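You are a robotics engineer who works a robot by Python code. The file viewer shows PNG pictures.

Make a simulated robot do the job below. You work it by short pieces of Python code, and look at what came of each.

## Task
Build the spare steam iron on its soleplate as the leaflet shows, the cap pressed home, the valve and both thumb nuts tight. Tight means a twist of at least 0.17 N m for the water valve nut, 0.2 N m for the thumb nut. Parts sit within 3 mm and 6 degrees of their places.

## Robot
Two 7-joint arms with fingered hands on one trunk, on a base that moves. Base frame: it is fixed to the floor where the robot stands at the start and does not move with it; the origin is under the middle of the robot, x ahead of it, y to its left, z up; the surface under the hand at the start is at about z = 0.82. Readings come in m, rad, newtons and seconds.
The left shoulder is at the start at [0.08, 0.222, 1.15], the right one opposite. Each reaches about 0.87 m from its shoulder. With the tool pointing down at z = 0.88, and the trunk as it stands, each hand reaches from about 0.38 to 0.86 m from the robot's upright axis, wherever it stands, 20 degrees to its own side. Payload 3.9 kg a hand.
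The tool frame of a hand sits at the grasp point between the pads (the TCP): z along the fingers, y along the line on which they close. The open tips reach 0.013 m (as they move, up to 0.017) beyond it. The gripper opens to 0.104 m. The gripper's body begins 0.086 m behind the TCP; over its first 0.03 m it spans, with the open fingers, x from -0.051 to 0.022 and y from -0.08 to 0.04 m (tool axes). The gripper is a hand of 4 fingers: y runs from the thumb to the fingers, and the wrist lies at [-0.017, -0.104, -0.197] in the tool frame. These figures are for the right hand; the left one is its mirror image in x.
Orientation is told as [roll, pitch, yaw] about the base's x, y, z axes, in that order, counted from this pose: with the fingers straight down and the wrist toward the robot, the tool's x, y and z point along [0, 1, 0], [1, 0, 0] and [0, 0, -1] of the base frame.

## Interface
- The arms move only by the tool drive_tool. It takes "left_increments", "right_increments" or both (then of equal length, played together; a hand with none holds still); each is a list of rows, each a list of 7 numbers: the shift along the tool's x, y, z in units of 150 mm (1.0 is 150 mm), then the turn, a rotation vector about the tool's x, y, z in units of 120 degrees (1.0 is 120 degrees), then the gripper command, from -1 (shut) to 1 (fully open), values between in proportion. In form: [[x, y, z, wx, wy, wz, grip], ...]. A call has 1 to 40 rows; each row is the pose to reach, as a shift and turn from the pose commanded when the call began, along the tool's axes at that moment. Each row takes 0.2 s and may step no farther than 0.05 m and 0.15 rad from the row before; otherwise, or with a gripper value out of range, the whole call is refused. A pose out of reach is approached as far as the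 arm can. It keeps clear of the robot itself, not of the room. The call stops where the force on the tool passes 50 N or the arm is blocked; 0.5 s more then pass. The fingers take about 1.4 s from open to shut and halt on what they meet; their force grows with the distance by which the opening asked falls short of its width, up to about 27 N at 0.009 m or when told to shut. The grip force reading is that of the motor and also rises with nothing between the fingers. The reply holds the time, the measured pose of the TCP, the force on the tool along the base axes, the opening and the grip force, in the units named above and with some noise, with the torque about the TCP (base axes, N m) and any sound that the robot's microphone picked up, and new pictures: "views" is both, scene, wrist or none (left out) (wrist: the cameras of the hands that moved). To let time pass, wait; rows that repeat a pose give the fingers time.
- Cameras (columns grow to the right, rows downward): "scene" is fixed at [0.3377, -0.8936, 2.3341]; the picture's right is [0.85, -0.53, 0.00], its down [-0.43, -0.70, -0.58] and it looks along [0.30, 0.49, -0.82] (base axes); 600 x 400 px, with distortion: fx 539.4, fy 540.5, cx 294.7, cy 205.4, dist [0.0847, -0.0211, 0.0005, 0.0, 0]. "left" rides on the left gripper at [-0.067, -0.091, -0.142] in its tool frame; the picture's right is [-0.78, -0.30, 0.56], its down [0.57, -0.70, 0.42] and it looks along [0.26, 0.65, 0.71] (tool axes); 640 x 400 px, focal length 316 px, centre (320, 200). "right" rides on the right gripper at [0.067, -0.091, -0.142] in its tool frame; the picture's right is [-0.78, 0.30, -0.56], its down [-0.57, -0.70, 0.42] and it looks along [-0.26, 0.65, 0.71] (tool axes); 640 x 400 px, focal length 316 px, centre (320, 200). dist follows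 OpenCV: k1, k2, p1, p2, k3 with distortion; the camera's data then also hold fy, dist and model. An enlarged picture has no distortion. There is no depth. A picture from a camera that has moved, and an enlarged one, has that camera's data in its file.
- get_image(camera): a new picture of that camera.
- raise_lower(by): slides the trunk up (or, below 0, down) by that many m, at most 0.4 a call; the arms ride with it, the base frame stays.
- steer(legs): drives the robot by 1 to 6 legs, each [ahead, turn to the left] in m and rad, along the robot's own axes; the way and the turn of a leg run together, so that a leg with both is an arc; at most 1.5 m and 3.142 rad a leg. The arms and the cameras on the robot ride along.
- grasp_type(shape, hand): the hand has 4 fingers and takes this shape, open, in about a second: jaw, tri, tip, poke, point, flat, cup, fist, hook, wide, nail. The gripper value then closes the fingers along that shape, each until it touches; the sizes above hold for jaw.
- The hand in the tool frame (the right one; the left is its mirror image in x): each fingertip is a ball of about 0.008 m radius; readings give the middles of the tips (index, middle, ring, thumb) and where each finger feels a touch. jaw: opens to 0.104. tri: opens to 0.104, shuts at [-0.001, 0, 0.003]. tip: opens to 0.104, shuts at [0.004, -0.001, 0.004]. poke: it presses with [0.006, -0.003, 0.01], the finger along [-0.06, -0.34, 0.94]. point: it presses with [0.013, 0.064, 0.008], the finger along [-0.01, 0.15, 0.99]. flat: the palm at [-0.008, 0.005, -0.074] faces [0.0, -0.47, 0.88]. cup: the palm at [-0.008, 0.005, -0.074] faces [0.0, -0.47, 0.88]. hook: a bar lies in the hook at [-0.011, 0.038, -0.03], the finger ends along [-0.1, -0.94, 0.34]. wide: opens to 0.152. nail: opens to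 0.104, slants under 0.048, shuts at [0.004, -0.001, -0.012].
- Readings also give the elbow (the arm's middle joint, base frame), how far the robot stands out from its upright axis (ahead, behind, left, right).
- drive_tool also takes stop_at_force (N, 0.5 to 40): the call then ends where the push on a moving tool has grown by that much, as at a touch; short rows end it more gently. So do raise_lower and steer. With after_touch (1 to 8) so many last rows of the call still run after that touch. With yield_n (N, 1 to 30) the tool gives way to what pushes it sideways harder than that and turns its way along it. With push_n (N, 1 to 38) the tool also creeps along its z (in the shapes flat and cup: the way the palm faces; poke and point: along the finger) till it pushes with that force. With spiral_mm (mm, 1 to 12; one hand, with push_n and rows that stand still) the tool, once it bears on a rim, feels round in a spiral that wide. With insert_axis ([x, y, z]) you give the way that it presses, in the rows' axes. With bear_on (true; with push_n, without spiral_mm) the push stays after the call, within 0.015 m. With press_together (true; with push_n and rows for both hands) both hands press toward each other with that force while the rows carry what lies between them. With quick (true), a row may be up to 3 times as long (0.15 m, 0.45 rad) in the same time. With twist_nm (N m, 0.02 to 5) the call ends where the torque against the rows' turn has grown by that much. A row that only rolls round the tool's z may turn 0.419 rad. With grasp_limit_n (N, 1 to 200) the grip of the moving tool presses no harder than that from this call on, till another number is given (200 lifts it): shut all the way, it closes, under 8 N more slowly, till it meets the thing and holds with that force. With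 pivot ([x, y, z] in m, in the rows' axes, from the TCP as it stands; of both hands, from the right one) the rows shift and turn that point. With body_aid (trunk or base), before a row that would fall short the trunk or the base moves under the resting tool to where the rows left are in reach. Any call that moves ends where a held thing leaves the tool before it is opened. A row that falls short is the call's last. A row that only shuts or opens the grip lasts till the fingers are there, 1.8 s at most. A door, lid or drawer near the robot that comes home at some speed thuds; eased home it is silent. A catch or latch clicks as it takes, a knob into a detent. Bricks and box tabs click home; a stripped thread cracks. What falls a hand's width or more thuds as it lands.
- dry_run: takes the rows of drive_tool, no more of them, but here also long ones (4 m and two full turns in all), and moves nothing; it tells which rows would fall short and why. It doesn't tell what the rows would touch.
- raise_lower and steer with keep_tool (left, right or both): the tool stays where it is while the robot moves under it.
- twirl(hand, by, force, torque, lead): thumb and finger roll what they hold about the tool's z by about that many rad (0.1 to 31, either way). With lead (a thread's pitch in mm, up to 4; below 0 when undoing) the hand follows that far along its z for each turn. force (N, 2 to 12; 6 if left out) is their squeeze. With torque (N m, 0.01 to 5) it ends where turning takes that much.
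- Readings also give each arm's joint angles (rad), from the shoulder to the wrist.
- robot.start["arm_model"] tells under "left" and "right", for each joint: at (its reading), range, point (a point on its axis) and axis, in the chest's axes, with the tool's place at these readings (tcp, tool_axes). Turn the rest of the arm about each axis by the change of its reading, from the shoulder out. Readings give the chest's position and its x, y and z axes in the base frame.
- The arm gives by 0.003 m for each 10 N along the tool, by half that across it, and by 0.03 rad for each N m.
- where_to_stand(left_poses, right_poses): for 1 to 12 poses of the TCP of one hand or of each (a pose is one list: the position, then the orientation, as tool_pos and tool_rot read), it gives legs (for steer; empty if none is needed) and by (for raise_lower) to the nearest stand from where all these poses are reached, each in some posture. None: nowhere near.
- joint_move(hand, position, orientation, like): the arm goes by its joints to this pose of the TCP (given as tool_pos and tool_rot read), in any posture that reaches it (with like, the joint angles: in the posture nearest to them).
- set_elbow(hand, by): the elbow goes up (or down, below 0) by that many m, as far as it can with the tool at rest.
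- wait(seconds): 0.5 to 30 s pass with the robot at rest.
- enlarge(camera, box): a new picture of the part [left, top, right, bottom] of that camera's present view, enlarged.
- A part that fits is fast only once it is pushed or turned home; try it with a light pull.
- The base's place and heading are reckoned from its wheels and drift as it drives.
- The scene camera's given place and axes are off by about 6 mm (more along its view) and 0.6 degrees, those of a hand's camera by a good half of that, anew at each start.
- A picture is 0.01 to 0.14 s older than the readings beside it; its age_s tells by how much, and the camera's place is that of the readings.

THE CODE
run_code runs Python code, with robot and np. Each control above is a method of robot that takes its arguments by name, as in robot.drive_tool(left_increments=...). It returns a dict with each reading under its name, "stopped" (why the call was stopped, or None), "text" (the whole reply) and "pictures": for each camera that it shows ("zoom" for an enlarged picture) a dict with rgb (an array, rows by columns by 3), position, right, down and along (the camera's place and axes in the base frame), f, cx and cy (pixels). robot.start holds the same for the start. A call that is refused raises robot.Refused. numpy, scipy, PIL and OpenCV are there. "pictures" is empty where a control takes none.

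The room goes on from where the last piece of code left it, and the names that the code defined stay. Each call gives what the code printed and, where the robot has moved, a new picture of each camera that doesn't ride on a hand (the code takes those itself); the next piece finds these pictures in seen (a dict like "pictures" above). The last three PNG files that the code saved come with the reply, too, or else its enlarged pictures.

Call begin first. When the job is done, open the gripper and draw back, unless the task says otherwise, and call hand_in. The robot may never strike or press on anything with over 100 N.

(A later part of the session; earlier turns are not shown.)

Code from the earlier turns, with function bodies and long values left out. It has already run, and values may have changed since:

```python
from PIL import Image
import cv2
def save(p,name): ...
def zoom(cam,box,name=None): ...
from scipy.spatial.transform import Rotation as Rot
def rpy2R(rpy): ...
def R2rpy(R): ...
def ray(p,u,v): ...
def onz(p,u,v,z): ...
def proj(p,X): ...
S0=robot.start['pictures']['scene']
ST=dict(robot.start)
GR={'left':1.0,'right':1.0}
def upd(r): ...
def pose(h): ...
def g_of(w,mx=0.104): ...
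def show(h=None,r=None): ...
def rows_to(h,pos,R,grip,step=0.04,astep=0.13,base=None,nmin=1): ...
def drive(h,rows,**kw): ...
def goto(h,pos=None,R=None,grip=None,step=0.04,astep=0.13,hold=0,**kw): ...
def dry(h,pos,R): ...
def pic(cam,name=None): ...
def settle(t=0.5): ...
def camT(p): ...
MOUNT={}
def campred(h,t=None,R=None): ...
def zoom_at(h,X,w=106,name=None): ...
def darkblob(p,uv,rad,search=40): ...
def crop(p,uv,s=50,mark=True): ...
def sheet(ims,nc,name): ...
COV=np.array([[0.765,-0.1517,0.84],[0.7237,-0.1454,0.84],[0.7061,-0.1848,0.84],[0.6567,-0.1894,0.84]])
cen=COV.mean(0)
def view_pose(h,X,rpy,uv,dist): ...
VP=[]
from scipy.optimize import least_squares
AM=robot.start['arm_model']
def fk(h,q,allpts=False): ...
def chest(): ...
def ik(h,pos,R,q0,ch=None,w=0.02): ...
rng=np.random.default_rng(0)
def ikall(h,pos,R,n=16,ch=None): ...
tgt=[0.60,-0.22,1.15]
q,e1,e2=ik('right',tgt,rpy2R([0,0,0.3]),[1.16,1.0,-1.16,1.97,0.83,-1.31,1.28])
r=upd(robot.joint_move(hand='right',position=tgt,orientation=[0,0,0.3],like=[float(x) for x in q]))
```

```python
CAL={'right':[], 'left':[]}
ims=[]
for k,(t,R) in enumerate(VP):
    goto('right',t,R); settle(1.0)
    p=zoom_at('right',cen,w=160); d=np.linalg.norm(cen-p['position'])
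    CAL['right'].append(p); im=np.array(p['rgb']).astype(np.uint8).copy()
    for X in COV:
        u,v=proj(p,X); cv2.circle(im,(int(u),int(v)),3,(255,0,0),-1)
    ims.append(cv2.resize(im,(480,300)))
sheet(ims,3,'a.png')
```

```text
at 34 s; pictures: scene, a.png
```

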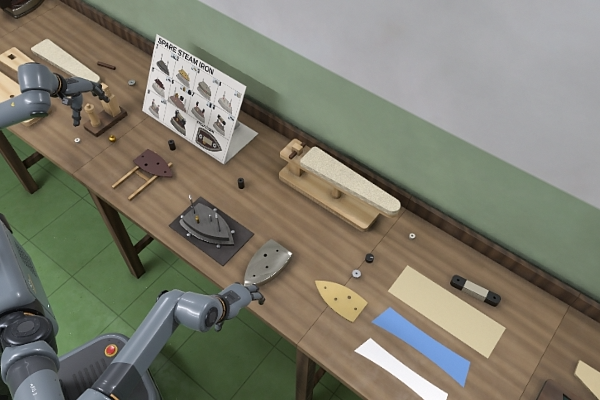

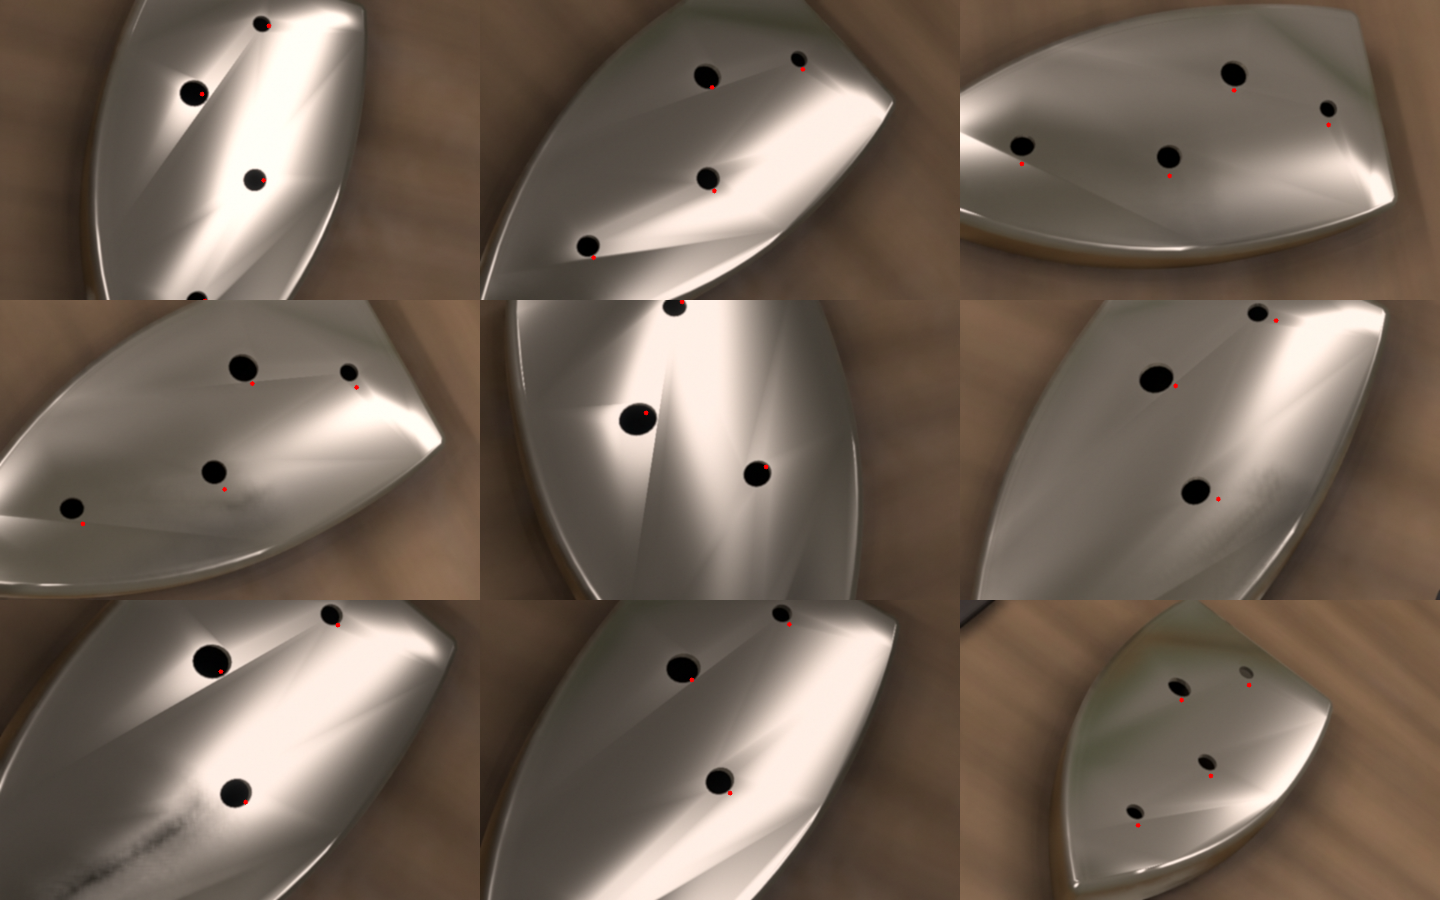

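```python
def refine_ellipse(p,uv,rad,sign=1,rmin=0.55,rmax=1.5,n=48,ch=None):
    # strongest (dark inside -> bright outside for sign=1) radial edge, robust ellipse fit
    g=np.asarray(p['rgb']).astype(np.float32); g=g.mean(2) if ch is None else ch(g)
    g=cv2.GaussianBlur(g,(0,0),0.8); c=np.array(uv,float)
    from scipy.ndimage import map_coordinates
    for it in range(2):
        pts=[]
        rr=np.arange(rad*rmin,rad*rmax,0.25)
        for a in np.linspace(0,2*np.pi,n,endpoint=False):
            v=map_coordinates(g,[c[1]+rr*np.sin(a),c[0]+rr*np.cos(a)],order=1,mode='nearest')
            d=sign*np.gradient(v); 
            ok=np.where((d[1:-1]>=d[:-2])&(d[1:-1]>=d[2:])&(d[1:-1]>0.45*d.max()))[0]
            i=ok[-1]+1 if len(ok) else np.argmax(d)
            pts.append(c+rr[i]*np.array([np.cos(a),np.sin(a)]))
        pts=np.array(pts,np.float32); keep=np.ones(len(pts),bool)
        for j in range(4):
            e=cv2.fitEllipse(pts[keep]); th=np.radians(e[2]); M=np.array([[np.cos(th),np.sin(th)],[-np.sin(th),np.cos(th)]])
            q=(pts-e[0])@M.T/(np.array(e[1])/2); res=(np.linalg.norm(q,axis=1)-1)*rad
            keep=np.abs(res)<max(0.5,2.5*np.median(np.abs(res)))
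        c=np.array(e[0])
    return dict(uv=c,ax=np.array(e[1]),ang=e[2],res=float(np.std(res[keep])),n=int(keep.sum()),e=e)
OBS={'right':[],'left':[]}; ims=[]
rads=[0.0035,0.005,0.004,0.0035]
for k,p in enumerate(CAL['right']):
    for j,X in enumerate(COV):
        uv=proj(p,X); rad=rads[j]*p['f']/((X-p['position'])@p['along'])
        b=darkblob(p,uv,rad,40)
        if b is None or not(22<b['uv'][1]<378) or b['fill']<0.9: continue
        e=refine_ellipse(p,b['uv'],rad)
        OBS['right'].append((p,'cov%d'%j,e['uv']))
        im=np.array(p['rgb']).astype(np.uint8).copy(); cv2.ellipse(im,e['e'],(255,0,0),1); ims.append(crop({'rgb':im},e['uv'],40))
sheet(ims,10,'a.png')
CORR={'right':np.zeros(6),'left':np.zeros(6)}
def corr(p,x=None):
    if x is None: x=CORR[p['hand']]
    c,Rc=camT(p); R2=Rc@Rot.from_rotvec(x[3:6]).as_matrix(); q=dict(p); q.update(position=c+Rc@x[:3],right=R2[:,0],down=R2[:,1],along=R2[:,2]); return q
def tri(obs):
    A=np.zeros((3,3));b=np.zeros(3)
    for p,uv in obs:
        o,d=ray(p,*uv); M=np.eye(3)-np.outer(d,d); A+=M; b+=M@o
    X=np.linalg.solve(A,b)
    return X,np.array([np.linalg.norm(np.cross(X-ray(p,*uv)[0],ray(p,*uv)[1])) for p,uv in obs])
def bundle(h,obs,sig=0.0004):
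    names=sorted(set(o[1] for o in obs)); X0=np.array([tri([(o[0],o[2]) for o in obs if o[1]==n])[0] for n in names])
    def f(x):
        X=x[6:].reshape(-1,3); r=[]
        for p,n,uv in obs:
            q=corr(p,x[:6]); P=X[names.index(n)]; r+=list((proj(q,P)-uv)/q['f']*((P-q['position'])@q['along'])/sig)
        return np.r_[r,x[:3]/0.003,x[3:6]/0.006]
    s=least_squares(f,np.r_[np.zeros(6),X0.ravel()],x_scale=0.001)
    cov=np.linalg.inv(s.jac.T@s.jac); r=s.fun[:-6].reshape(-1,2)*sig*1000
    print('corr',s.x[:6],'sd',np.sqrt(np.diag(cov))[:6],'rms mm',r.std())
    return s.x[:6],dict(zip(names,s.x[6:].reshape(-1,3))),r,np.sqrt(np.diag(cov))[6:].reshape(-1,3)
x,PT,r,sd=bundle('right',OBS['right']); print(PT,sd); print(np.round(r,2).T)
```

```text
corr [ 0.0019  0.0033  0.0014  0.0094 -0.0069  0.0015] sd [0.0011 0.001  0.0006 0.0026 0.003  0.0016] rms mm 0.37439958664915646
{'cov0': array([ 0.7596, -0.1473,  0.8495]), 'cov1': array([ 0.719 , -0.1417,  0.8501]), 'cov2': array([ 0.7018, -0.1797,  0.8499]), 'cov3': array([ 0.654 , -0.1853,  0.8489])} [[0.0004 0.0003 0.0011]
 [0.0003 0.0003 0.0009]
 [0.0003 0.0002 0.0008]
 [0.0004 0.0003 0.0009]]
[[ 0.13  0.4   0.39 -0.15 -0.1  -0.05 -0.19 -0.22 -0.06 -0.39 -0.19  0.3   0.2   0.38  0.57 -0.71 -0.63  0.28  0.45  0.07 -0.02 -0.11 -0.19 -0.04  0.01 -0.02
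  -0.07]
 [-0.11 -0.1  -0.18 -0.34 -0.33 -0.43 -0.24 -0.38 -0.64 -0.45 -0.63  0.47  0.63  0.57  0.76 -0.03 -0.   -0.44 -0.34  0.63  0.49  0.59  0.67  0.19 -0.06 -0.31
   0.08]]
at 34 s; pictures: a.png
```

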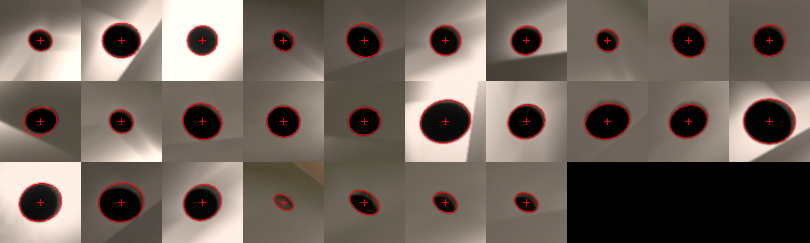

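```python
CORR['right']=x
SOLE=np.array([0.615,0.05,0.87])
VS=[]
for rpy,uv,dist in [([0,0,0.3],(200,250),0.38),([0,0,1.0],(200,250),0.38),([0,0,1.7],(200,250),0.38),([0,0,-0.4],(170,280),0.38)]:
    t,R=view_pose('right',SOLE,rpy,uv,dist); VS.append((t,R)); print(t,rpy,dry('right',t,R)[:150].split('\n')[0])
FX=[]
goto('right',[0.55,-0.15,1.09],[0,0,0.3])
for t,R in VS[:3]:
    goto('right',t,R); settle(1.0); FX.append(zoom_at('right',SOLE,w=280))
for p,n in zip(FX,'abc'): save(p,n+'.png')
```

```text
[ 0.5713 -0.0138  1.0771] [0, 0, 0.3] every row is in reach
[ 0.6227 -0.0269  1.0771] [0, 0, 1.0] every row is in reach
[ 0.6704 -0.0039  1.0771] [0, 0, 1.7] every row is in reach
[0.5734 0.0074 1.0917] [0, 0, -0.4] every row is in reach
at 43 s; pictures: scene, a.png, b.png, c.png
```

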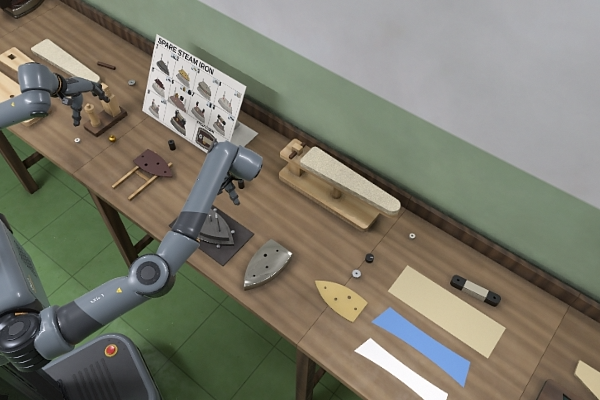

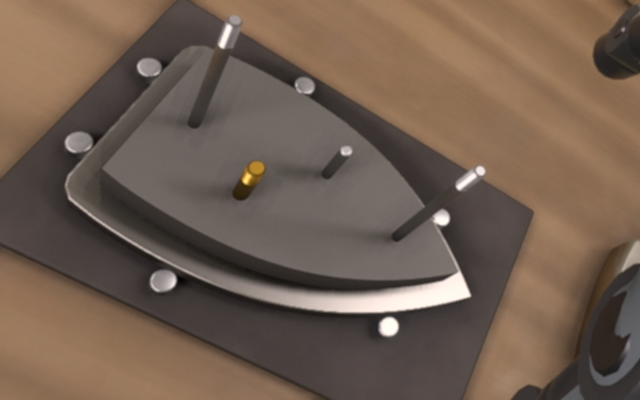

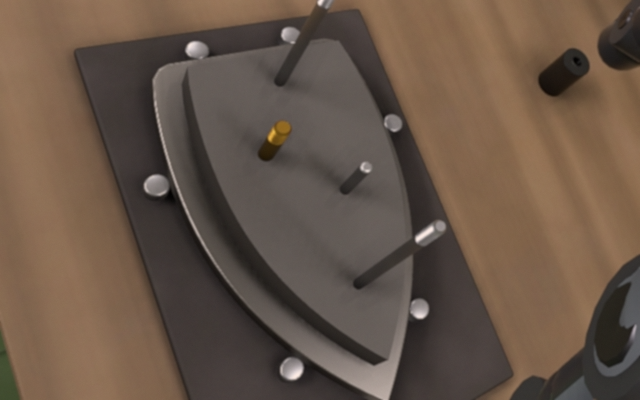

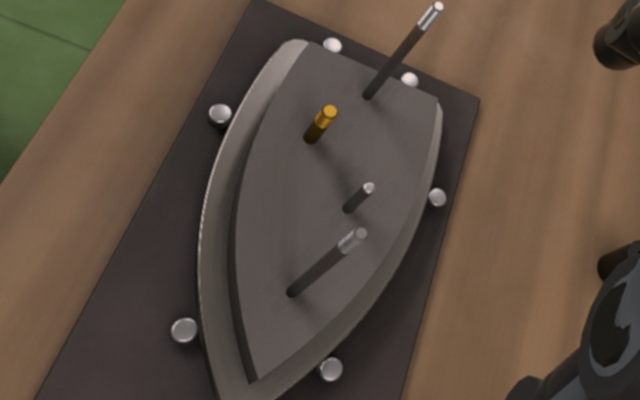

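```python
F=[corr(p) for p in FX]
feat={'rear':[(235,20),None,(439,6)],'front':[(480,171),(439,226),(360,233)],'valve':[(256,168),(283,128),(330,111)],'shaft':[(346,150),(366,167),(369,187)],
'rear_b':[(194,124),(280,81),(368,95)],'front_b':[(397,237),(359,285),(292,292)],'valve_b':[(241,193),(266,154),(311,137)],'shaft_b':[(327,174),(345,190),(348,208)],
'p1':[(149,67),(290,35),(409,79)],'p2':[(78,142),(197,49),(332,45)],'p3':[(163,281),(156,185),(219,113)],'p4':[(388,326),(291,369),(183,330)],'p5':[(441,217),(419,308),(331,369)],'p6':[(305,85),(393,123),(437,197)],
'tip':[(456,271),(385,361),(255,380)],'matc':[(533,211),(513,374),None],'mat2':[None,(359,10),(479,98)],'cornerR':[(103,167),(189,66),(309,42)]}
FP={}
for n,l in feat.items():
    X,e=tri([(p,uv) for p,uv in zip(F,l) if uv is not None]); FP[n]=X; print(n,X,np.round(e*1000,1))
print(np.linalg.norm((FP['rear']-FP['front'])[:2]),np.linalg.norm(PT['cov0']-PT['cov3']))
def stud_zooms(h,names,P,w=60):
    out={}
    for n in names: out[n]=zoom_at(h,P[n],w=w)
    return out
Z=stud_zooms('right',['rear','front','valve','shaft'],FP,w=106)
sheet([cv2.resize(crop(Z[n],proj(corr(Z[n]),FP[n]),70),None,fx=2,fy=2) for n in Z],4,'a.png')
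```

```text
rear [0.6006 0.1145 0.958 ] [1.4 1.4]
front [0.6377 0.008  0.9583] [1.4 0.5 1.2]
valve [0.5941 0.0741 0.8932] [1.4 0.2 1.3]
shaft [0.632  0.0569 0.8925] [1.2 0.3 1. ]
rear_b [0.5997 0.1146 0.8602] [1.9 0.6 1.4]
front_b [0.6374 0.0083 0.8597] [1.3 0.1 1.3]
valve_b [0.5939 0.0741 0.86  ] [1.4 0.3 1.3]
shaft_b [0.6319 0.0567 0.86  ] [1.2 0.2 1.2]
p1 [0.61  0.157 0.837] [0.8 0.5 0.6]
p2 [0.5634 0.1409 0.8359] [1.2 0.8 0.6]
p3 [0.5503 0.065  0.8356] [1.2 0.6 0.8]
p4 [ 0.6123 -0.0243  0.8344] [0.8 0.3 0.7]
p5 [ 0.6772 -0.0009  0.8356] [1.1 0.6 0.8]
p6 [0.6684 0.1071 0.8361] [0.7 0.4 0.5]
tip [ 0.6503 -0.0278  0.856 ] [0.3 0.3 0.3]
matc [ 0.7311 -0.0397  0.8312] [0.4 0.4]
mat2 [0.6523 0.186  0.831 ] [0.1 0.1]
cornerR [0.5577 0.1178 0.8599] [1.  0.8 0.4]
0.11273284495297548 0.11224620598914595
at 43 s; pictures: a.png
```

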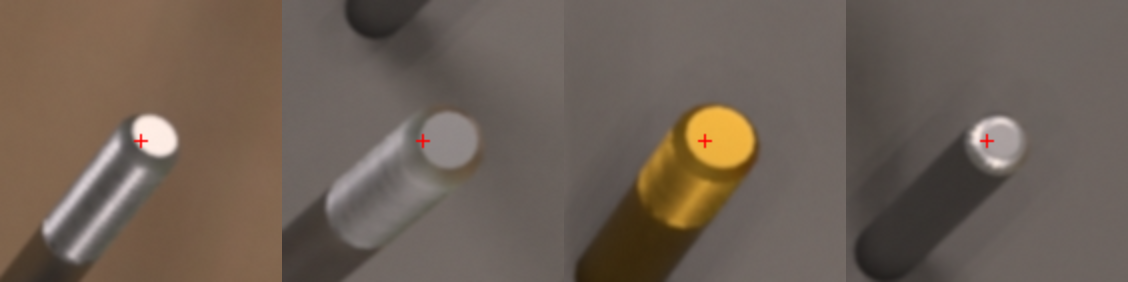

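```python
GAS=np.array([0.83,-0.39,0.825])
VG=[]
for rpy,uv,dist in [([0,0,0.9],(200,230),0.40),([0,0,0.2],(200,250),0.38),([0,0,-0.5],(180,250),0.38),([0,-0.2,-0.1],(220,200),0.45)]:
    t,R=view_pose('right',GAS,rpy,uv,dist); VG.append((t,R)); print(t,rpy,dry('right',t,R)[:250].split('\n')[0])
```

```text
[ 0.8238 -0.4949  1.0429] [0, 0, 0.9] right hand would fall short: row 4, 5, 6, 7, 8, 9 (row 4: the arm is stretched; short by 0.056 m and 0.087 rad; no clear posture reaches the last pose from here; it does with the base 0.3 m ahead and 0.0 to the left; with body_aid the robot looks for
[ 0.7802 -0.4491  1.0321] [0, 0, 0.2] right hand would fall short: row 8 (row 8: the arm is stretched; short by 0.028 m and 0.087 rad; no clear posture reaches the last pose from here; it does with the base 0.1 m ahead and 0.0 to the left; it does with the tool turned by [0.105, -0.506, 
[ 0.754  -0.423   1.0367] [0, 0, -0.5] every row is in reach
[ 0.6309 -0.4318  1.0306] [0, -0.2, -0.1] every row is in reach
at 43 s; pictures: scene
```

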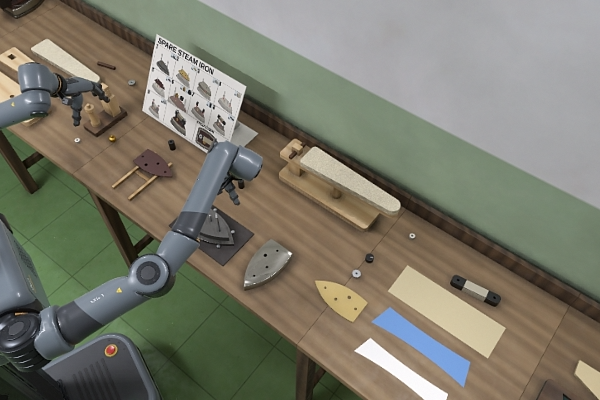

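```python
GX=[];GW=[]
goto('right',[0.66,-0.25,1.08],[0,0,0.3])
for t,R in [VG[3],VG[2]]:
    goto('right',t,R); settle(1.0); GX.append(zoom_at('right',GAS,w=220)); p=pic('right'); p['hand']='right'; GW.append(p)
for p,n in zip(GX+GW[1:],'abc'): save(p,n+'.png')
```

```text
at 51 s; pictures: scene, a.png, b.png, c.png
```

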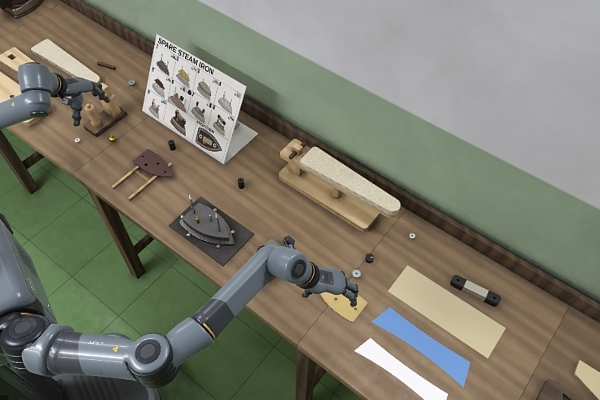

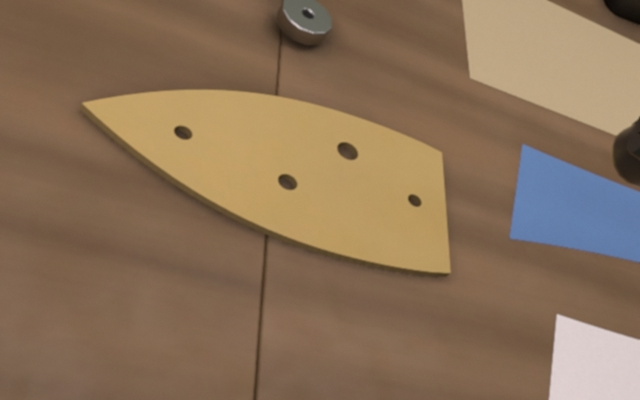

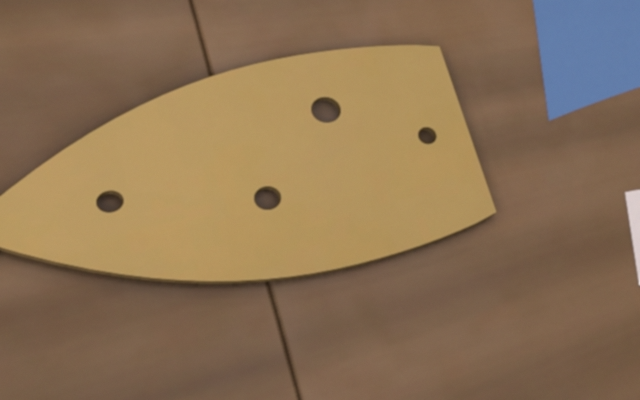

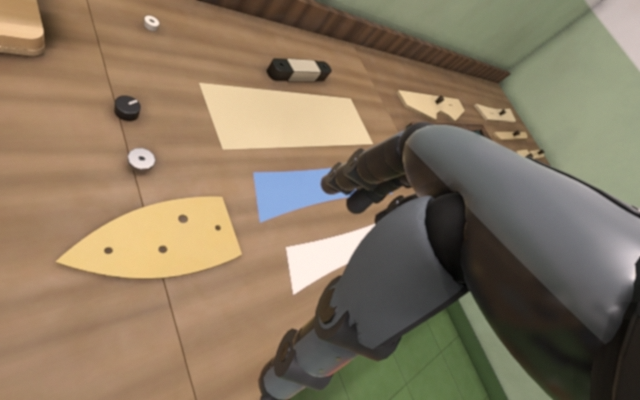

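```python
gf={'g0':[(414,200),(427,135)],'g1':[(347,151),(325,109)],'g2':[(287,181),(267,198)],'g3':[(183,132),(110,201)]}
rads=[0.0035,0.0052,0.0045,0.004]; ims=[]
yel=lambda g:(g[...,0]+g[...,1])/2
for j,(n,l) in enumerate(gf.items()):
    for p,uv in zip(GX,l):
        rad=rads[j]*p['f']/((GAS-p['position'])@p['along']); e=refine_ellipse(p,uv,rad,ch=yel,rmin=0.5)
        OBS['right'].append((p,n,e['uv'])); im=np.array(p['rgb']).astype(np.uint8).copy(); cv2.ellipse(im,e['e'],(255,0,0),1); ims.append(crop({'rgb':im},e['uv'],40))
sheet(ims,10,'a.png')
for n in ['rear','front','valve','shaft','p1','p2','p3','p4','p5','p6']:
    for p,uv in zip(FX,feat[n]):
        if uv is not None: OBS['right'].append((p,n,np.array(uv,float)))
x,PT,r,sd=bundle('right',OBS['right'])
for k in PT: print(k,PT[k])
CORR['right']=x
i=0
import itertools
for p,g in itertools.groupby(sorted(zip([id(o[0]) for o in OBS['right']],map(tuple,r))),key=lambda a:a[0]): print(np.round(np.mean([a[1] for a in g],0),2),end=' ')
zg=np.mean([PT['g%d'%i][2] for i in range(4)])
q=corr(GX[1]); im=np.array(q['rgb']).astype(float); m=((im[...,0]-im[...,2]>60)&(im[...,1]>125)).astype(np.uint8)
cs,_=cv2.findContours(m,cv2.RETR_EXTERNAL,cv2.CHAIN_APPROX_NONE); c=max(cs,key=len)[:,0,:]
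P=np.array([onz(q,u,v,zg) for u,v in c]); ax=(PT['g3']-PT['g0']); ax[2]=0; print('len',np.linalg.norm(ax)); ax/=np.linalg.norm(ax); lf=np.cross([0,0,1],ax)
L=np.c_[(P-PT['g0'])@ax,(P-PT['g0'])@lf]; print('axis',ax,np.arctan2(ax[1],ax[0]),L.min(0),L.max(0))
for s in np.arange(-0.015,0.15,0.01):
    k=np.abs(L[:,0]-s)<0.001
    if k.any(): print(round(s,3),L[k,1].min().round(4),L[k,1].max().round(4))
for i in range(4): print((PT['g%d'%i]-PT['g0'])@ax,(PT['g%d'%i]-PT['g0'])@lf)
```

```text
corr [ 0.0013  0.0008  0.0005  0.0055 -0.007  -0.0013] sd [0.0008 0.0009 0.0005 0.0023 0.0022 0.0013] rms mm 0.4111331671078498
cov0 [ 0.7592 -0.1464  0.8492]
cov1 [ 0.7187 -0.1407  0.8496]
cov2 [ 0.7015 -0.1789  0.8496]
cov3 [ 0.6531 -0.1847  0.8494]
front [0.6368 0.0088 0.9589]
g0 [ 0.8595 -0.4297  0.8266]
g1 [ 0.8651 -0.3895  0.8267]
g2 [ 0.8273 -0.3727  0.8263]
g3 [ 0.8216 -0.3248  0.8268]
p1 [0.6093 0.1577 0.8363]
p2 [0.5626 0.1416 0.8351]
p3 [0.5495 0.0656 0.8348]
p4 [ 0.6116 -0.0241  0.8339]
p5 [ 0.6769 -0.0006  0.8349]
p6 [0.6679 0.1078 0.8353]
rear [0.5996 0.1151 0.9585]
shaft [0.6313 0.0575 0.8924]
valve [0.5933 0.0748 0.8931]
[-0.22 -0.07] [-0.3  -0.19] [0.18 0.52] [-0.16 -0.53] [ 0.22 -0.01] [-0.13 -0.29] [0.09 0.08] [0.18 0.68] [ 0.35 -0.1 ] [-0.79  0.8 ] [0.61 0.71] [0.12 0.15] [ 0.29 -0.86] [-0.15  0.54] len 0.1115393577484154
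axis [-0.3392  0.9407  0.    ] 1.9168433207267228 [-0.0176 -0.0438] [0.1418 0.0436]
-0.015 -0.0394 0.0391
-0.005 -0.0414 0.0411
0.005 -0.0424 0.0422
0.015 -0.0433 0.043
0.025 -0.0436 0.0435
0.035 -0.0437 0.0435
0.045 -0.0434 0.0431
0.055 -0.0425 0.0423
0.065 -0.0412 0.0409
0.075 -0.0392 0.0389
0.085 -0.0365 0.0365
0.095 -0.0334 0.0329
0.105 -0.0293 0.029
0.115 -0.0245 0.0242
0.125 -0.0188 0.0187
0.135 -0.0127 0.0123
0.0 0.0
0.035919452381849876 -0.018921188772554446
0.06459604275612163 0.010852760107710024
0.1115393577484154 0.0
at 51 s; pictures: a.png
```

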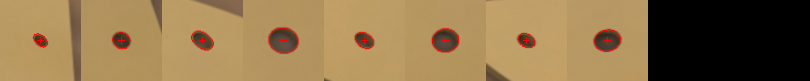

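```python
goto('right',[0.66,-0.33,1.05],[0,0,0.0])
upd(robot.grasp_type(shape='nail',hand='right')); GR['right']=1.0
ims=[]
for w in [0.104,0.09,0.07,0.048,0.03,0.01]:
    goto('right',grip=g_of(w),hold=2); print(w,ST['right_grip_width'],ST['right_fingertips'])
    ims.append(zoom('right',[170,150,470,400])['rgb'][:,40:600])
sheet(ims,3,'a.png')
```

```text
0.104 0.0983 [[0.0121, 0.0575, 0.0032], [-0.0114, -0.0046, -0.0451], [-0.0295, -0.0068, -0.0537], [-0.0004, -0.0602, 0.0008]]
0.09 0.0883 [[0.0121, 0.0513, 0.0039], [-0.0114, -0.0046, -0.0451], [-0.0295, -0.0068, -0.0537], [0.0004, -0.0536, 0.0035]]
0.07 0.0705 [[0.0106, 0.0417, 0.0025], [-0.0104, -0.0032, -0.0458], [-0.03, -0.0059, -0.053], [0.0005, -0.0446, 0.002]]
0.048 0.0477 [[0.0099, 0.0312, -0.0122], [-0.0104, -0.0032, -0.0458], [-0.03, -0.0067, -0.0543], [0.0008, -0.0331, -0.0131]]
0.03 0.0291 [[0.0089, 0.0205, -0.0114], [-0.0104, -0.0032, -0.0458], [-0.03, -0.0067, -0.0543], [0.0001, -0.0239, -0.0134]]
0.01 0.0096 [[0.0079, 0.0117, -0.0123], [-0.0111, -0.0041, -0.0452], [-0.0299, -0.0078, -0.0533], [0.0, -0.0137, -0.0127]]
at 62 s; pictures: scene, a.png
```

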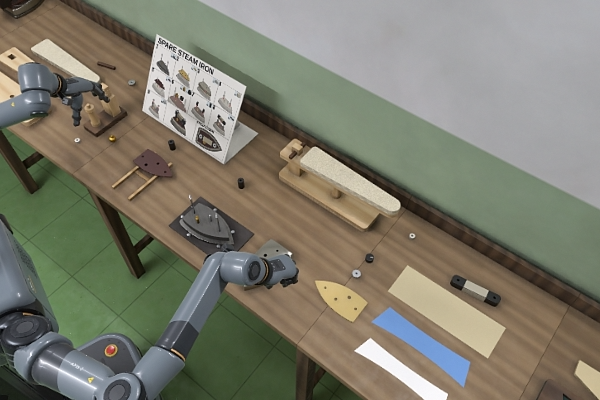

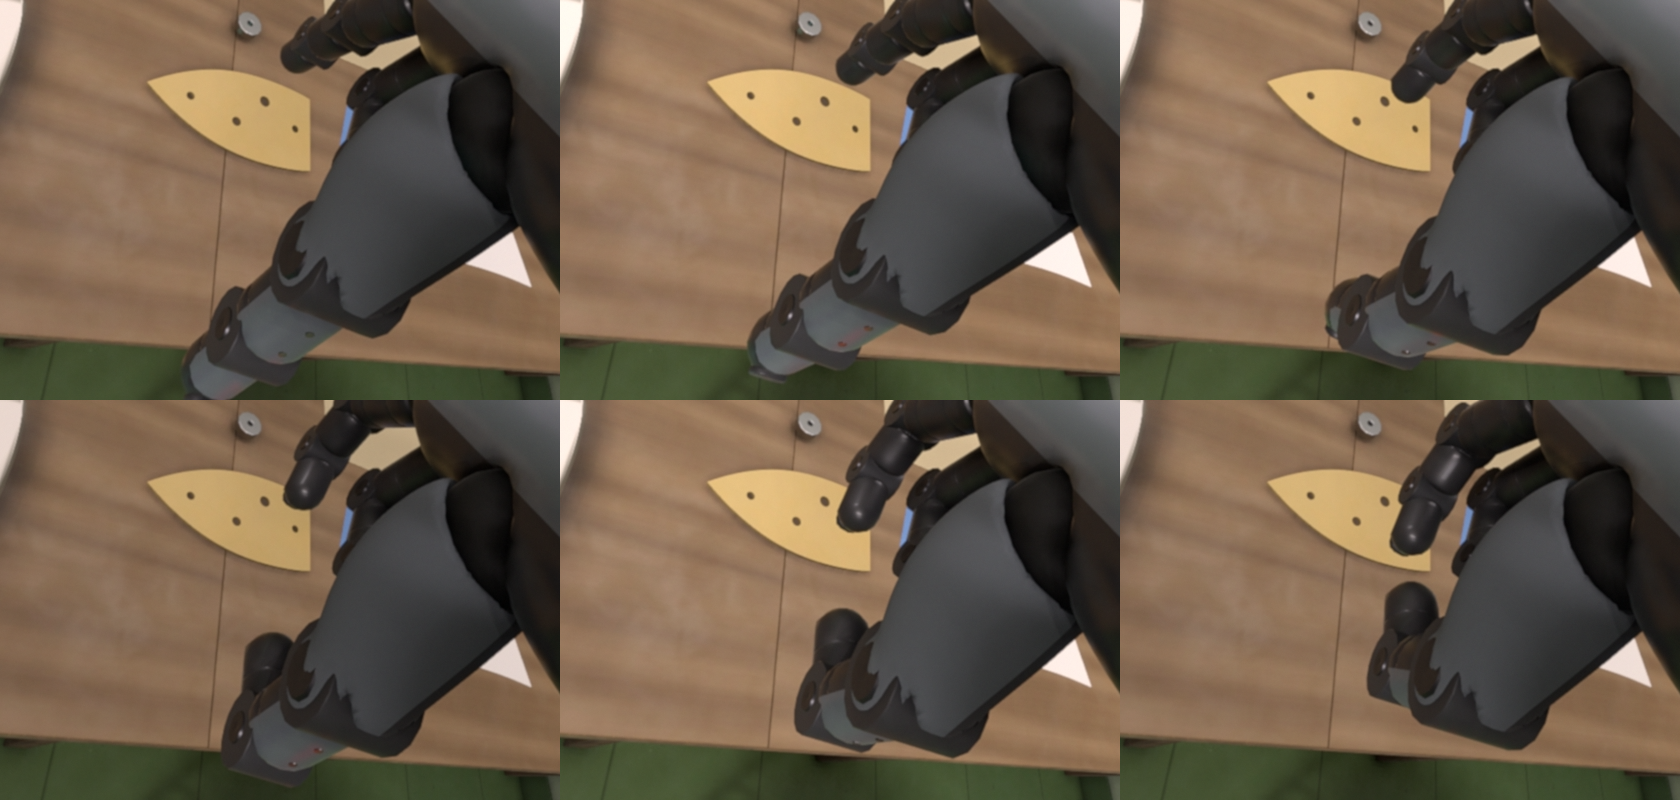

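```python
goto('right',[0.55,-0.33,1.10],[0,0,0.0],grip=1.0)
SK=np.array([0.555,0.44,0.84])
VL=[]
for X,rpy,uv,dist in [(SK,[0,0,0.5],(440,270),0.40),(SK,[0,0,-0.2],(440,270),0.40),(SK,[0,0,-0.9],(440,270),0.40),(SK,[0.3,0,-0.2],(510,250),0.38),(SK,[-0.3,0,-0.2],(440,300),0.38),(SK,[0,0,0],(410,140),0.48),(SK,[0,-0.3,0],(490,330),0.40),
   (SOLE,[0,0,-1.5],(440,250),0.40),(SOLE,[0,0,-0.8],(440,250),0.40),(SOLE,[0,0,-0.1],(460,250),0.40),(SOLE,[0,0,-0.9],(420,140),0.45)]:
    t,R=view_pose('left',X,rpy,uv,dist); VL.append((t,R,X)); print(t,rpy,dry('left',t,R)[:200].split('\n')[0])
```

```text
[0.4982 0.4461 1.072 ] [0, 0, 0.5] every row is in reach
[0.5155 0.4812 1.072 ] [0, 0, -0.2] every row is in reach
[0.5514 0.497  1.072 ] [0, 0, -0.9] every row is in reach
[0.5389 0.4787 1.0798] [0.3, 0, -0.2] every row is in reach
[0.5569 0.522  1.0451] [-0.3, 0, -0.2] every row is in reach
[0.3307 0.5378 1.0582] [0, 0, 0] every row is in reach
[0.5054 0.4806 1.0887] [0, -0.3, 0] every row is in reach
[0.656  0.1178 1.0959] [0, 0, -1.5] every row is in reach
[0.6026 0.1282 1.0959] [0, 0, -0.8] every row is in reach
[0.5671 0.119  1.1007] [0, 0, -0.1] every row is in reach
[0.575  0.271  1.0704] [0, 0, -0.9] every row is in reach
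at 63 s; pictures: scene
```

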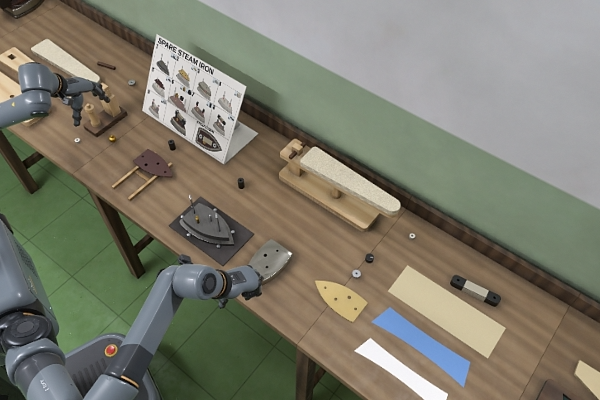

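```python
ims=[]
for k,(t,R,X) in enumerate(VL):
    goto('left',t,R); settle(1.0)
    p=zoom_at('left',X,w=200 if k<7 else 280)
    CAL['left'].append(p); ims.append(cv2.resize(np.array(p['rgb']).astype(np.uint8),(480,300)))
sheet(ims[:7],3,'a.png'); sheet([np.array(p['rgb']).astype(np.uint8) for p in CAL['left'][7:]],2,'b.png')
```

```text
at 94 s; pictures: scene, a.png, b.png
```

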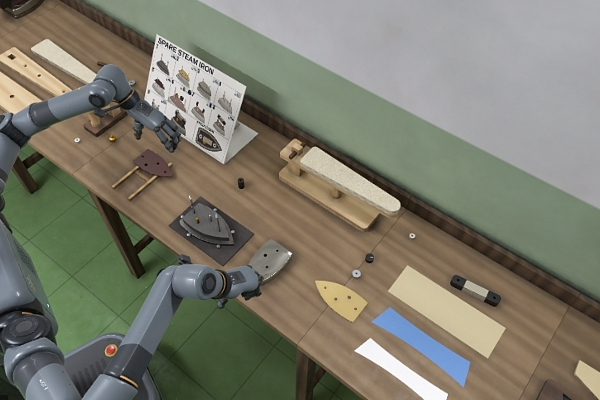

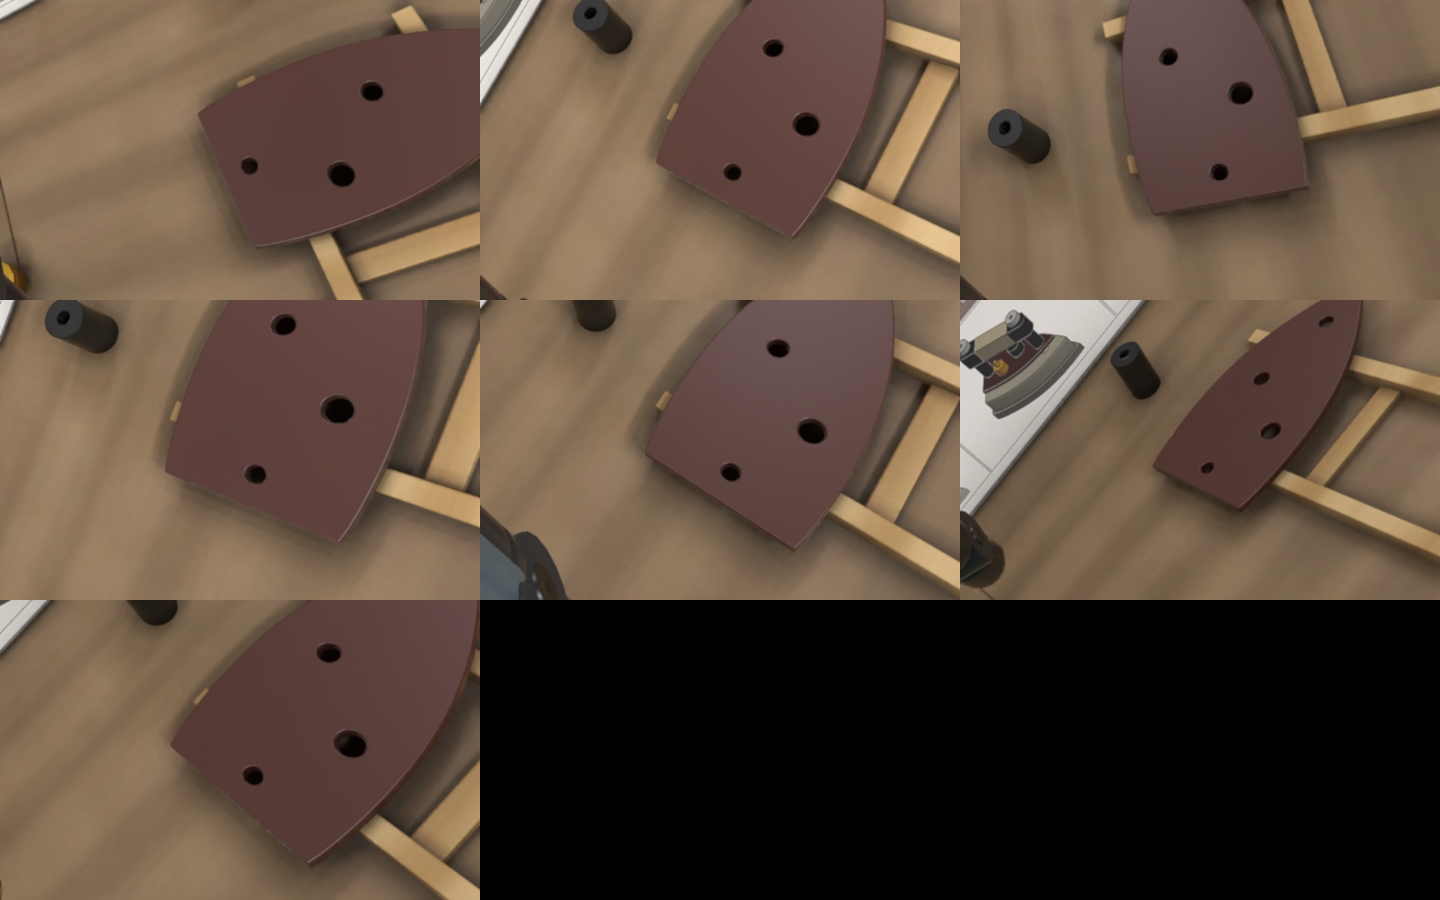

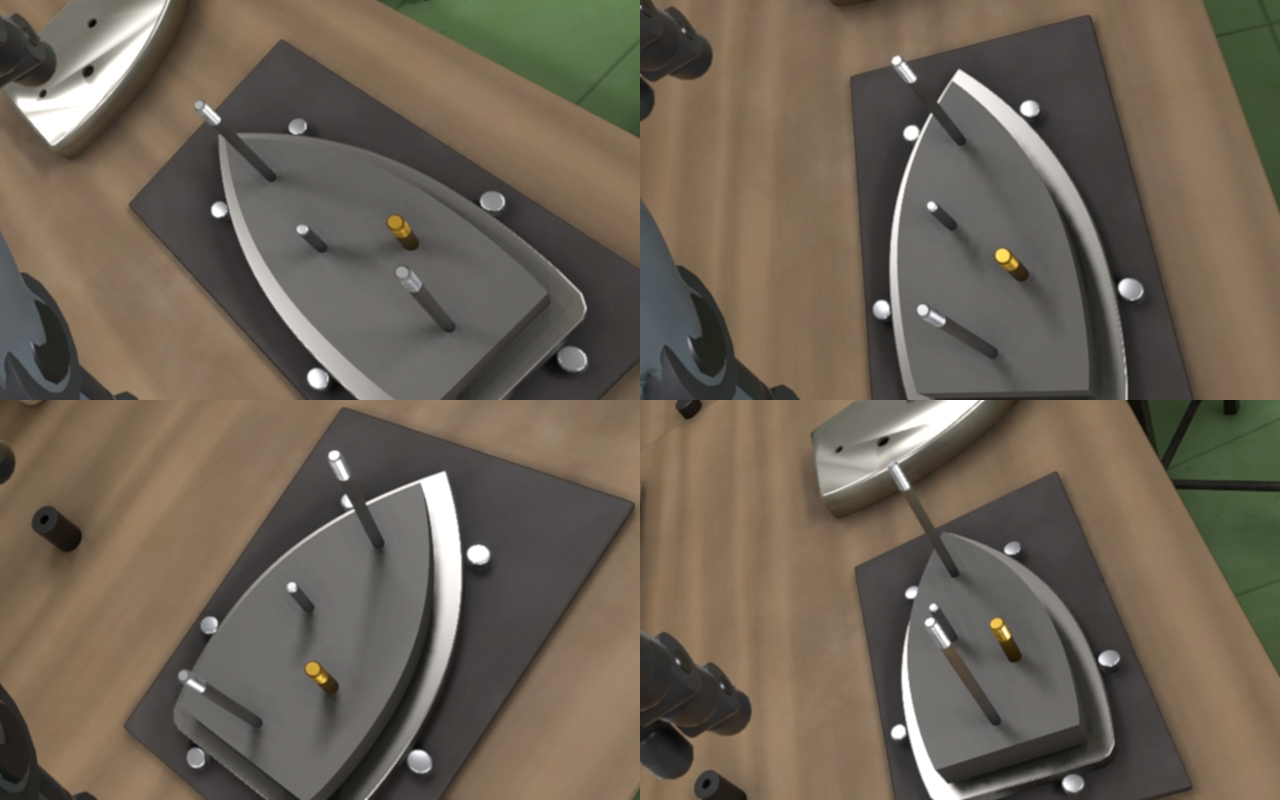

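```python
sk={0:dict(s0=(249,165),s1=(341,174),s2=(372,91),sa=(198,114),sb=(254,247)),
1:dict(s0=(732,172),s1=(806,124),s2=(773,48),sa=(656,162),sb=(794,237),postL=(589,13)),
2:dict(s0=(1219,172),s1=(1240,93),s2=(1168,56),sa=(1155,215),sb=(1307,187),postL=(1004,128)),
3:dict(s0=(255,474),s1=(337,409),s2=(283,325),sa=(165,471),sb=(340,543),postL=(63,318)),
4:dict(s0=(730,472),s1=(811,431),s2=(778,348),sa=(645,452),sb=(795,549)),
5:dict(s0=(1207,468),s1=(1270,430),s2=(1261,378),sa=(1154,464),sb=(1241,507),postL=(1125,353)),
6:dict(s0=(253,775),s1=(350,743),s2=(328,652),sa=(170,745),sb=(309,863))}
OBS['left']=[]
for k,d in sk.items():
    for n,(u,v) in d.items():
        OBS['left'].append((CAL['left'][k],n,np.array([(u-480*(k%3)+0.5)/0.75-0.5,(v-300*(k//3)+0.5)/0.75-0.5])))
so={7:dict(front=(200,105),rear=(403,273),valve=(395,222),shaft=(302,230),p4=(298,126),p5=(219,209),p3=(492,201),p2=(571,358),p6=(318,378),matc=(129,206),mat3=(282,39)),
8:dict(front=(897,61),rear=(923,310),valve=(1003,256),shaft=(932,206),p4=(1030,108),p5=(910,132),p3=(1131,289),p6=(881,309),matc=(851,77),mat3=(1090,15)),
9:dict(front=(334,455),rear=(184,677),valve=(313,668),shaft=(292,587),p4=(478,554),p3=(420,761),p6=(209,624),p1=(196,757),matc=(343,407),mat3=(635,503),mat2=(124,726)),
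10:dict(front=(893,467),rear=(930,622),valve=(997,623),shaft=(934,607),p4=(1013,548),p3=(1109,658),p6=(898,732),p2=(1073,783),matc=(855,568),mat3=(1057,472))}
for k,d in so.items():
    for n,(u,v) in d.items():
        OBS['left'].append((CAL['left'][k],n,np.array([u-640*((k-7)%2),v-400*((k-7)//2)],float)))
def bundle2(obs,sig=0.0002,sigv=0.0005):
    names=sorted(set(o[1] for o in obs)); X0=np.array([tri([(corr(o[0]),o[2]) for o in obs if o[1]==n])[0] for n in names])
    vid=[]; 
    for o in obs:
        if id(o[0]) not in vid: vid.append(id(o[0]))
    nP=len(names)*3; grp={v:[o for o in obs if id(o[0])==v] for v in vid}
    def f(x):
        X=x[12:12+nP].reshape(-1,3); V=x[12+nP:].reshape(-1,3); r=[]
        for i,v in enumerate(vid):
            p=grp[v][0][0]; q=corr(p,x[:6] if p['hand']=='right' else x[6:12]); q['position']=q['position']+V[i]
            P=X[[names.index(o[1]) for o in grp[v]]]; uv=np.array([o[2] for o in grp[v]])
            r+=list(((proj(q,P)-uv)/q['f']*((P-q['position'])@q['along'])[:,None]/sig).ravel())
        return np.r_[r,V.ravel()/sigv,x[:3]/0.003,x[3:6]/0.006,x[6:9]/0.003,x[9:12]/0.006]
    s=least_squares(f,np.r_[CORR['right'],CORR['left'],X0.ravel(),np.zeros(len(vid)*3)],x_scale=0.001,loss='soft_l1')
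    cov=np.linalg.inv(s.jac.T@s.jac); sd=np.sqrt(np.diag(cov)); r=s.fun[:2*len(obs)]*sig*1000
    print('R',s.x[:6],sd[:6]); print('L',s.x[6:12],sd[6:12]); print('rms',r.std(),'view shifts mm',s.x[12+nP:].std()*1000)
    return s.x[:6],s.x[6:12],dict(zip(names,s.x[12:12+nP].reshape(-1,3))),s.x[12+nP:].reshape(-1,3)
xr,xl,PT,V=bundle2(OBS['right']+OBS['left'])
for k in PT: print(k,PT[k])
print(np.round(V*1000,1).T)
CORR['right']=xr; CORR['left']=xl
```

```text
code24:34: RuntimeWarning: invalid value encountered in sqrt
  cov=np.linalg.inv(s.jac.T@s.jac); sd=np.sqrt(np.diag(cov)); r=s.fun[:2*len(obs)]*sig*1000
R [-0.0007 -0.0001  0.0009  0.0032 -0.0032 -0.0052] [0.0008 0.0009 0.0009 0.0021 0.0017 0.0017]
L [-0.0046 -0.0037 -0.0007  0.0054 -0.0048  0.0026] [0.0009 0.0009 0.0009 0.002  0.0016 0.0017]
rms 0.20555967697756025 view shifts mm 0.4263491300739334
cov0 [ 0.7592 -0.1464  0.8487]
cov1 [ 0.7188 -0.1408  0.8487]
cov2 [ 0.7015 -0.1789  0.8488]
cov3 [ 0.6534 -0.1846  0.8487]
front [0.6358 0.0091 0.9591]
g0 [ 0.8594 -0.4299  0.826 ]
g1 [ 0.865  -0.3897  0.8259]
g2 [ 0.8273 -0.3729  0.8254]
g3 [ 0.8216 -0.325   0.8256]
mat2 [ 0.2004 -0.1334  1.9004]
mat3 [ 0.5913 -0.0908  0.8264]
matc [ 0.7333 -0.04    0.8261]
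p1 [0.6086 0.1566 0.8373]
p2 [0.5622 0.1404 0.8361]
p3 [0.5492 0.0649 0.8355]
p4 [ 0.6108 -0.0243  0.8358]
p5 [ 0.6757 -0.0009  0.8368]
p6 [0.6669 0.1071 0.8362]
postL [0.6634 0.4402 0.858 ]
rear [0.5981 0.1144 0.9596]
s0 [0.5535 0.4449 0.8395]
s1 [0.5478 0.4047 0.8394]
s2 [0.5854 0.3876 0.8399]
sa [0.5818 0.4692 0.8396]
sb [0.5155 0.4452 0.8385]
shaft [0.6301 0.057  0.8935]
valve [0.5923 0.074  0.8945]
[[ 0.   0.   0.1  0.9 -0.7  0.3 -0.2 -0.7  0.3 -0.   0.   0.2 -1.4 -0.3  0.1  0.4  1.  -1.3 -0.1 -0.2 -0.1  0.6  0.3  0.2 -0.5]
 [ 0.1  0.4  0.9 -0.6  0.6 -0.5 -0.4 -0.1  0.   0.3 -0.3  0.3  0.3 -0.3  0.1 -0.2 -0.2  0.5 -0.5  1.1 -0.2  0.5 -0.5 -0.4  0.1]
 [-0.   0.1  0.1  0.  -0.1  0.  -0.1 -0.2  0.4 -0.1  0.1 -0.1 -0.  -0.1  0.1 -0.1 -0.  -0.3  0.3  0.3 -0.2  0.4 -0.2 -0.2  0.2]]
at 94 s; pictures: none, as the robot has not moved
```

```python
p=zoom('scene',[0,200,300,400],'a.png'); PS=p
print(robot.where_to_stand(right_poses=[[0.845,-0.385,0.83,0,0,0.35]]))
pic('left','b.png'); pic('right','c.png')
```

```text
{'stopped': None, 'text': 'legs: [[0.225, 0.0]]\nby: 0.0', 'legs': [[0.225, 0.0]], 'by': 0.0, 'pictures': {}}
at 94 s; pictures: scene, a.png, b.png, c.png
```

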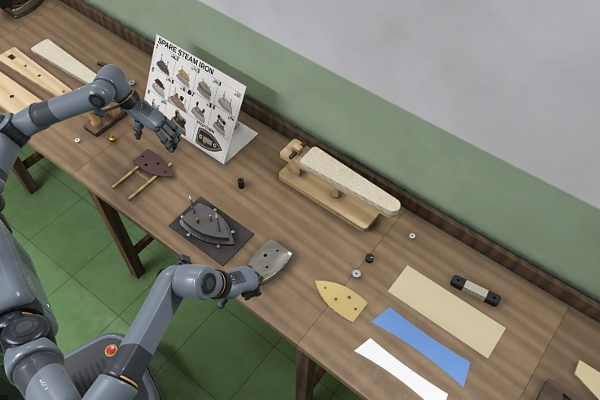

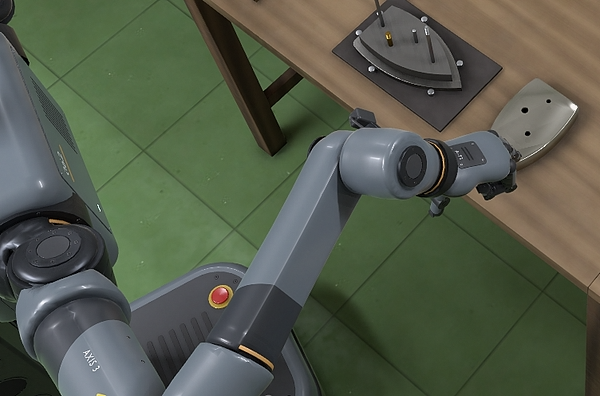

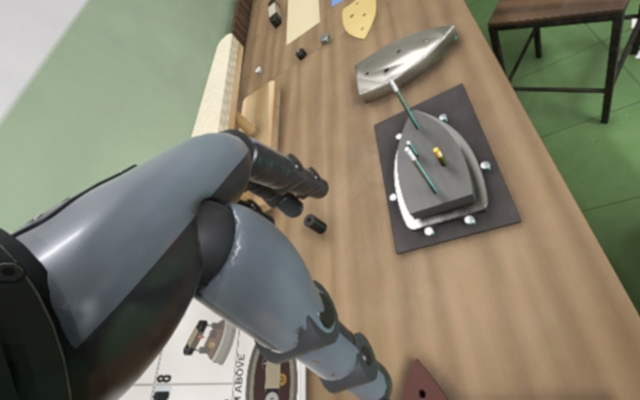

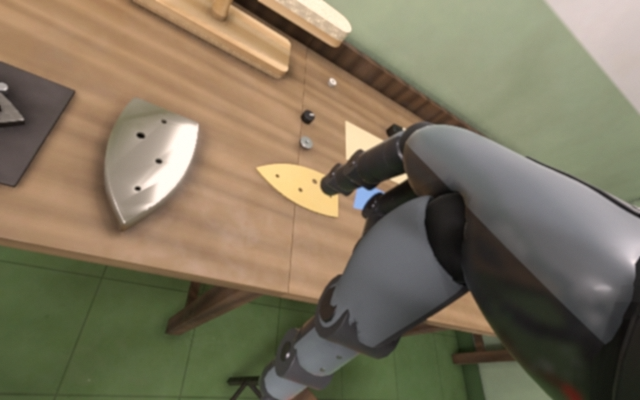

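```python
pl=pic('left'); pl['hand']='left'; pl=corr(pl); pr=pic('right'); pr['hand']='right'; pr=corr(pr)
e1=onz(pr,0,245,0.823); e2=onz(pr,490,334,0.823); e3=onz(pl,463,0,0.823); e4=onz(pl,640,338,0.823)
print(e1,e2,e3,e4)
E=np.array([e1,e2,e3,e4])[:,:2]; u,s,vt=np.linalg.svd(E-E.mean(0)); B=vt[0]*np.sign(vt[0][1]); A=np.array([B[1],-B[0]]); print('A',A,np.arctan2(A[1],A[0]),'edge a',E@A)
ab=lambda X: np.array([X[:2]@A,X[:2]@B])
for n,X in dict(stool1=onz(pl,605,122,0),stool2=onz(pl,540,58,0),leg1=onz(PS,272,155,0),leg1b=onz(PS,287,143,0),leg2=onz(pr,168,335,0),leg2b=onz(pr,185,325,0),leg3=onz(pr,453,360,0),legL=onz(S0,34,192,0),stool3=onz(pr,229,381,0)).items(): print(n,X,ab(X))
for z in [0.2,0.25,0.3,0.35]:
    print(z,[onz(PS,u,v,z)[:2] for u,v in [(135,305),(205,265),(245,266),(322,395),(220,296)]])
for k in ['g0','g3','cov0','rear','front','s0','postL']: print(k,ab(PT[k]))
```

```text
[ 0.5369 -0.1269  0.823 ] [ 0.8236 -0.9125  0.823 ] [ 0.608  -0.2935  0.823 ] [0.423  0.2422 0.823 ]
A [0.9439 0.3302] 0.3365624365772728 edge a [0.4649 0.476  0.477  0.4793]
stool1 [ 0.3519 -0.5767  0.    ] [ 0.1418 -0.6605]
stool2 [ 0.5379 -0.9495  0.    ] [ 0.1942 -1.0739]
leg1 [0.3383 0.535  0.    ] [0.496  0.3933]
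leg1b [0.3818 0.5464 0.    ] [0.5408 0.3896]
leg2 [ 0.6765 -0.4106  0.    ] [ 0.503  -0.6109]
leg2b [ 0.7274 -0.442   0.    ] [ 0.5406 -0.6574]
leg3 [ 1.214  -1.8402  0.    ] [ 0.5381 -2.1379]
legL [0.0751 1.3007 0.    ] [0.5005 1.2029]
stool3 [ 0.6375 -0.6759  0.    ] [ 0.3785 -0.8486]
0.2 [array([-0.0285,  0.2404]), array([0.1222, 0.247 ]), array([0.1918, 0.2014]), array([ 0.2207, -0.1235]), array([0.1246, 0.1677])]
0.25 [array([-0.02  ,  0.2138]), array([0.1272, 0.2203]), array([0.1952, 0.1757]), array([ 0.2235, -0.1416]), array([0.1296, 0.1428])]
0.3 [array([-0.0114,  0.1872]), array([0.1323, 0.1936]), array([0.1986, 0.1501]), array([ 0.2262, -0.1596]), array([0.1346, 0.1179])]
0.35 [array([-0.0028,  0.1607]), array([0.1373, 0.1668]), array([0.202 , 0.1244]), array([ 0.229 , -0.1777]), array([0.1396, 0.0931])]
g0 [ 0.6692 -0.6896]
g3 [ 0.6682 -0.5781]
cov0 [ 0.6683 -0.389 ]
rear [ 0.6023 -0.0895]
front [ 0.6031 -0.2014]
s0 [0.6694 0.2371]
postL [0.7715 0.1964]
at 94 s; pictures: none, as the robot has not moved
```

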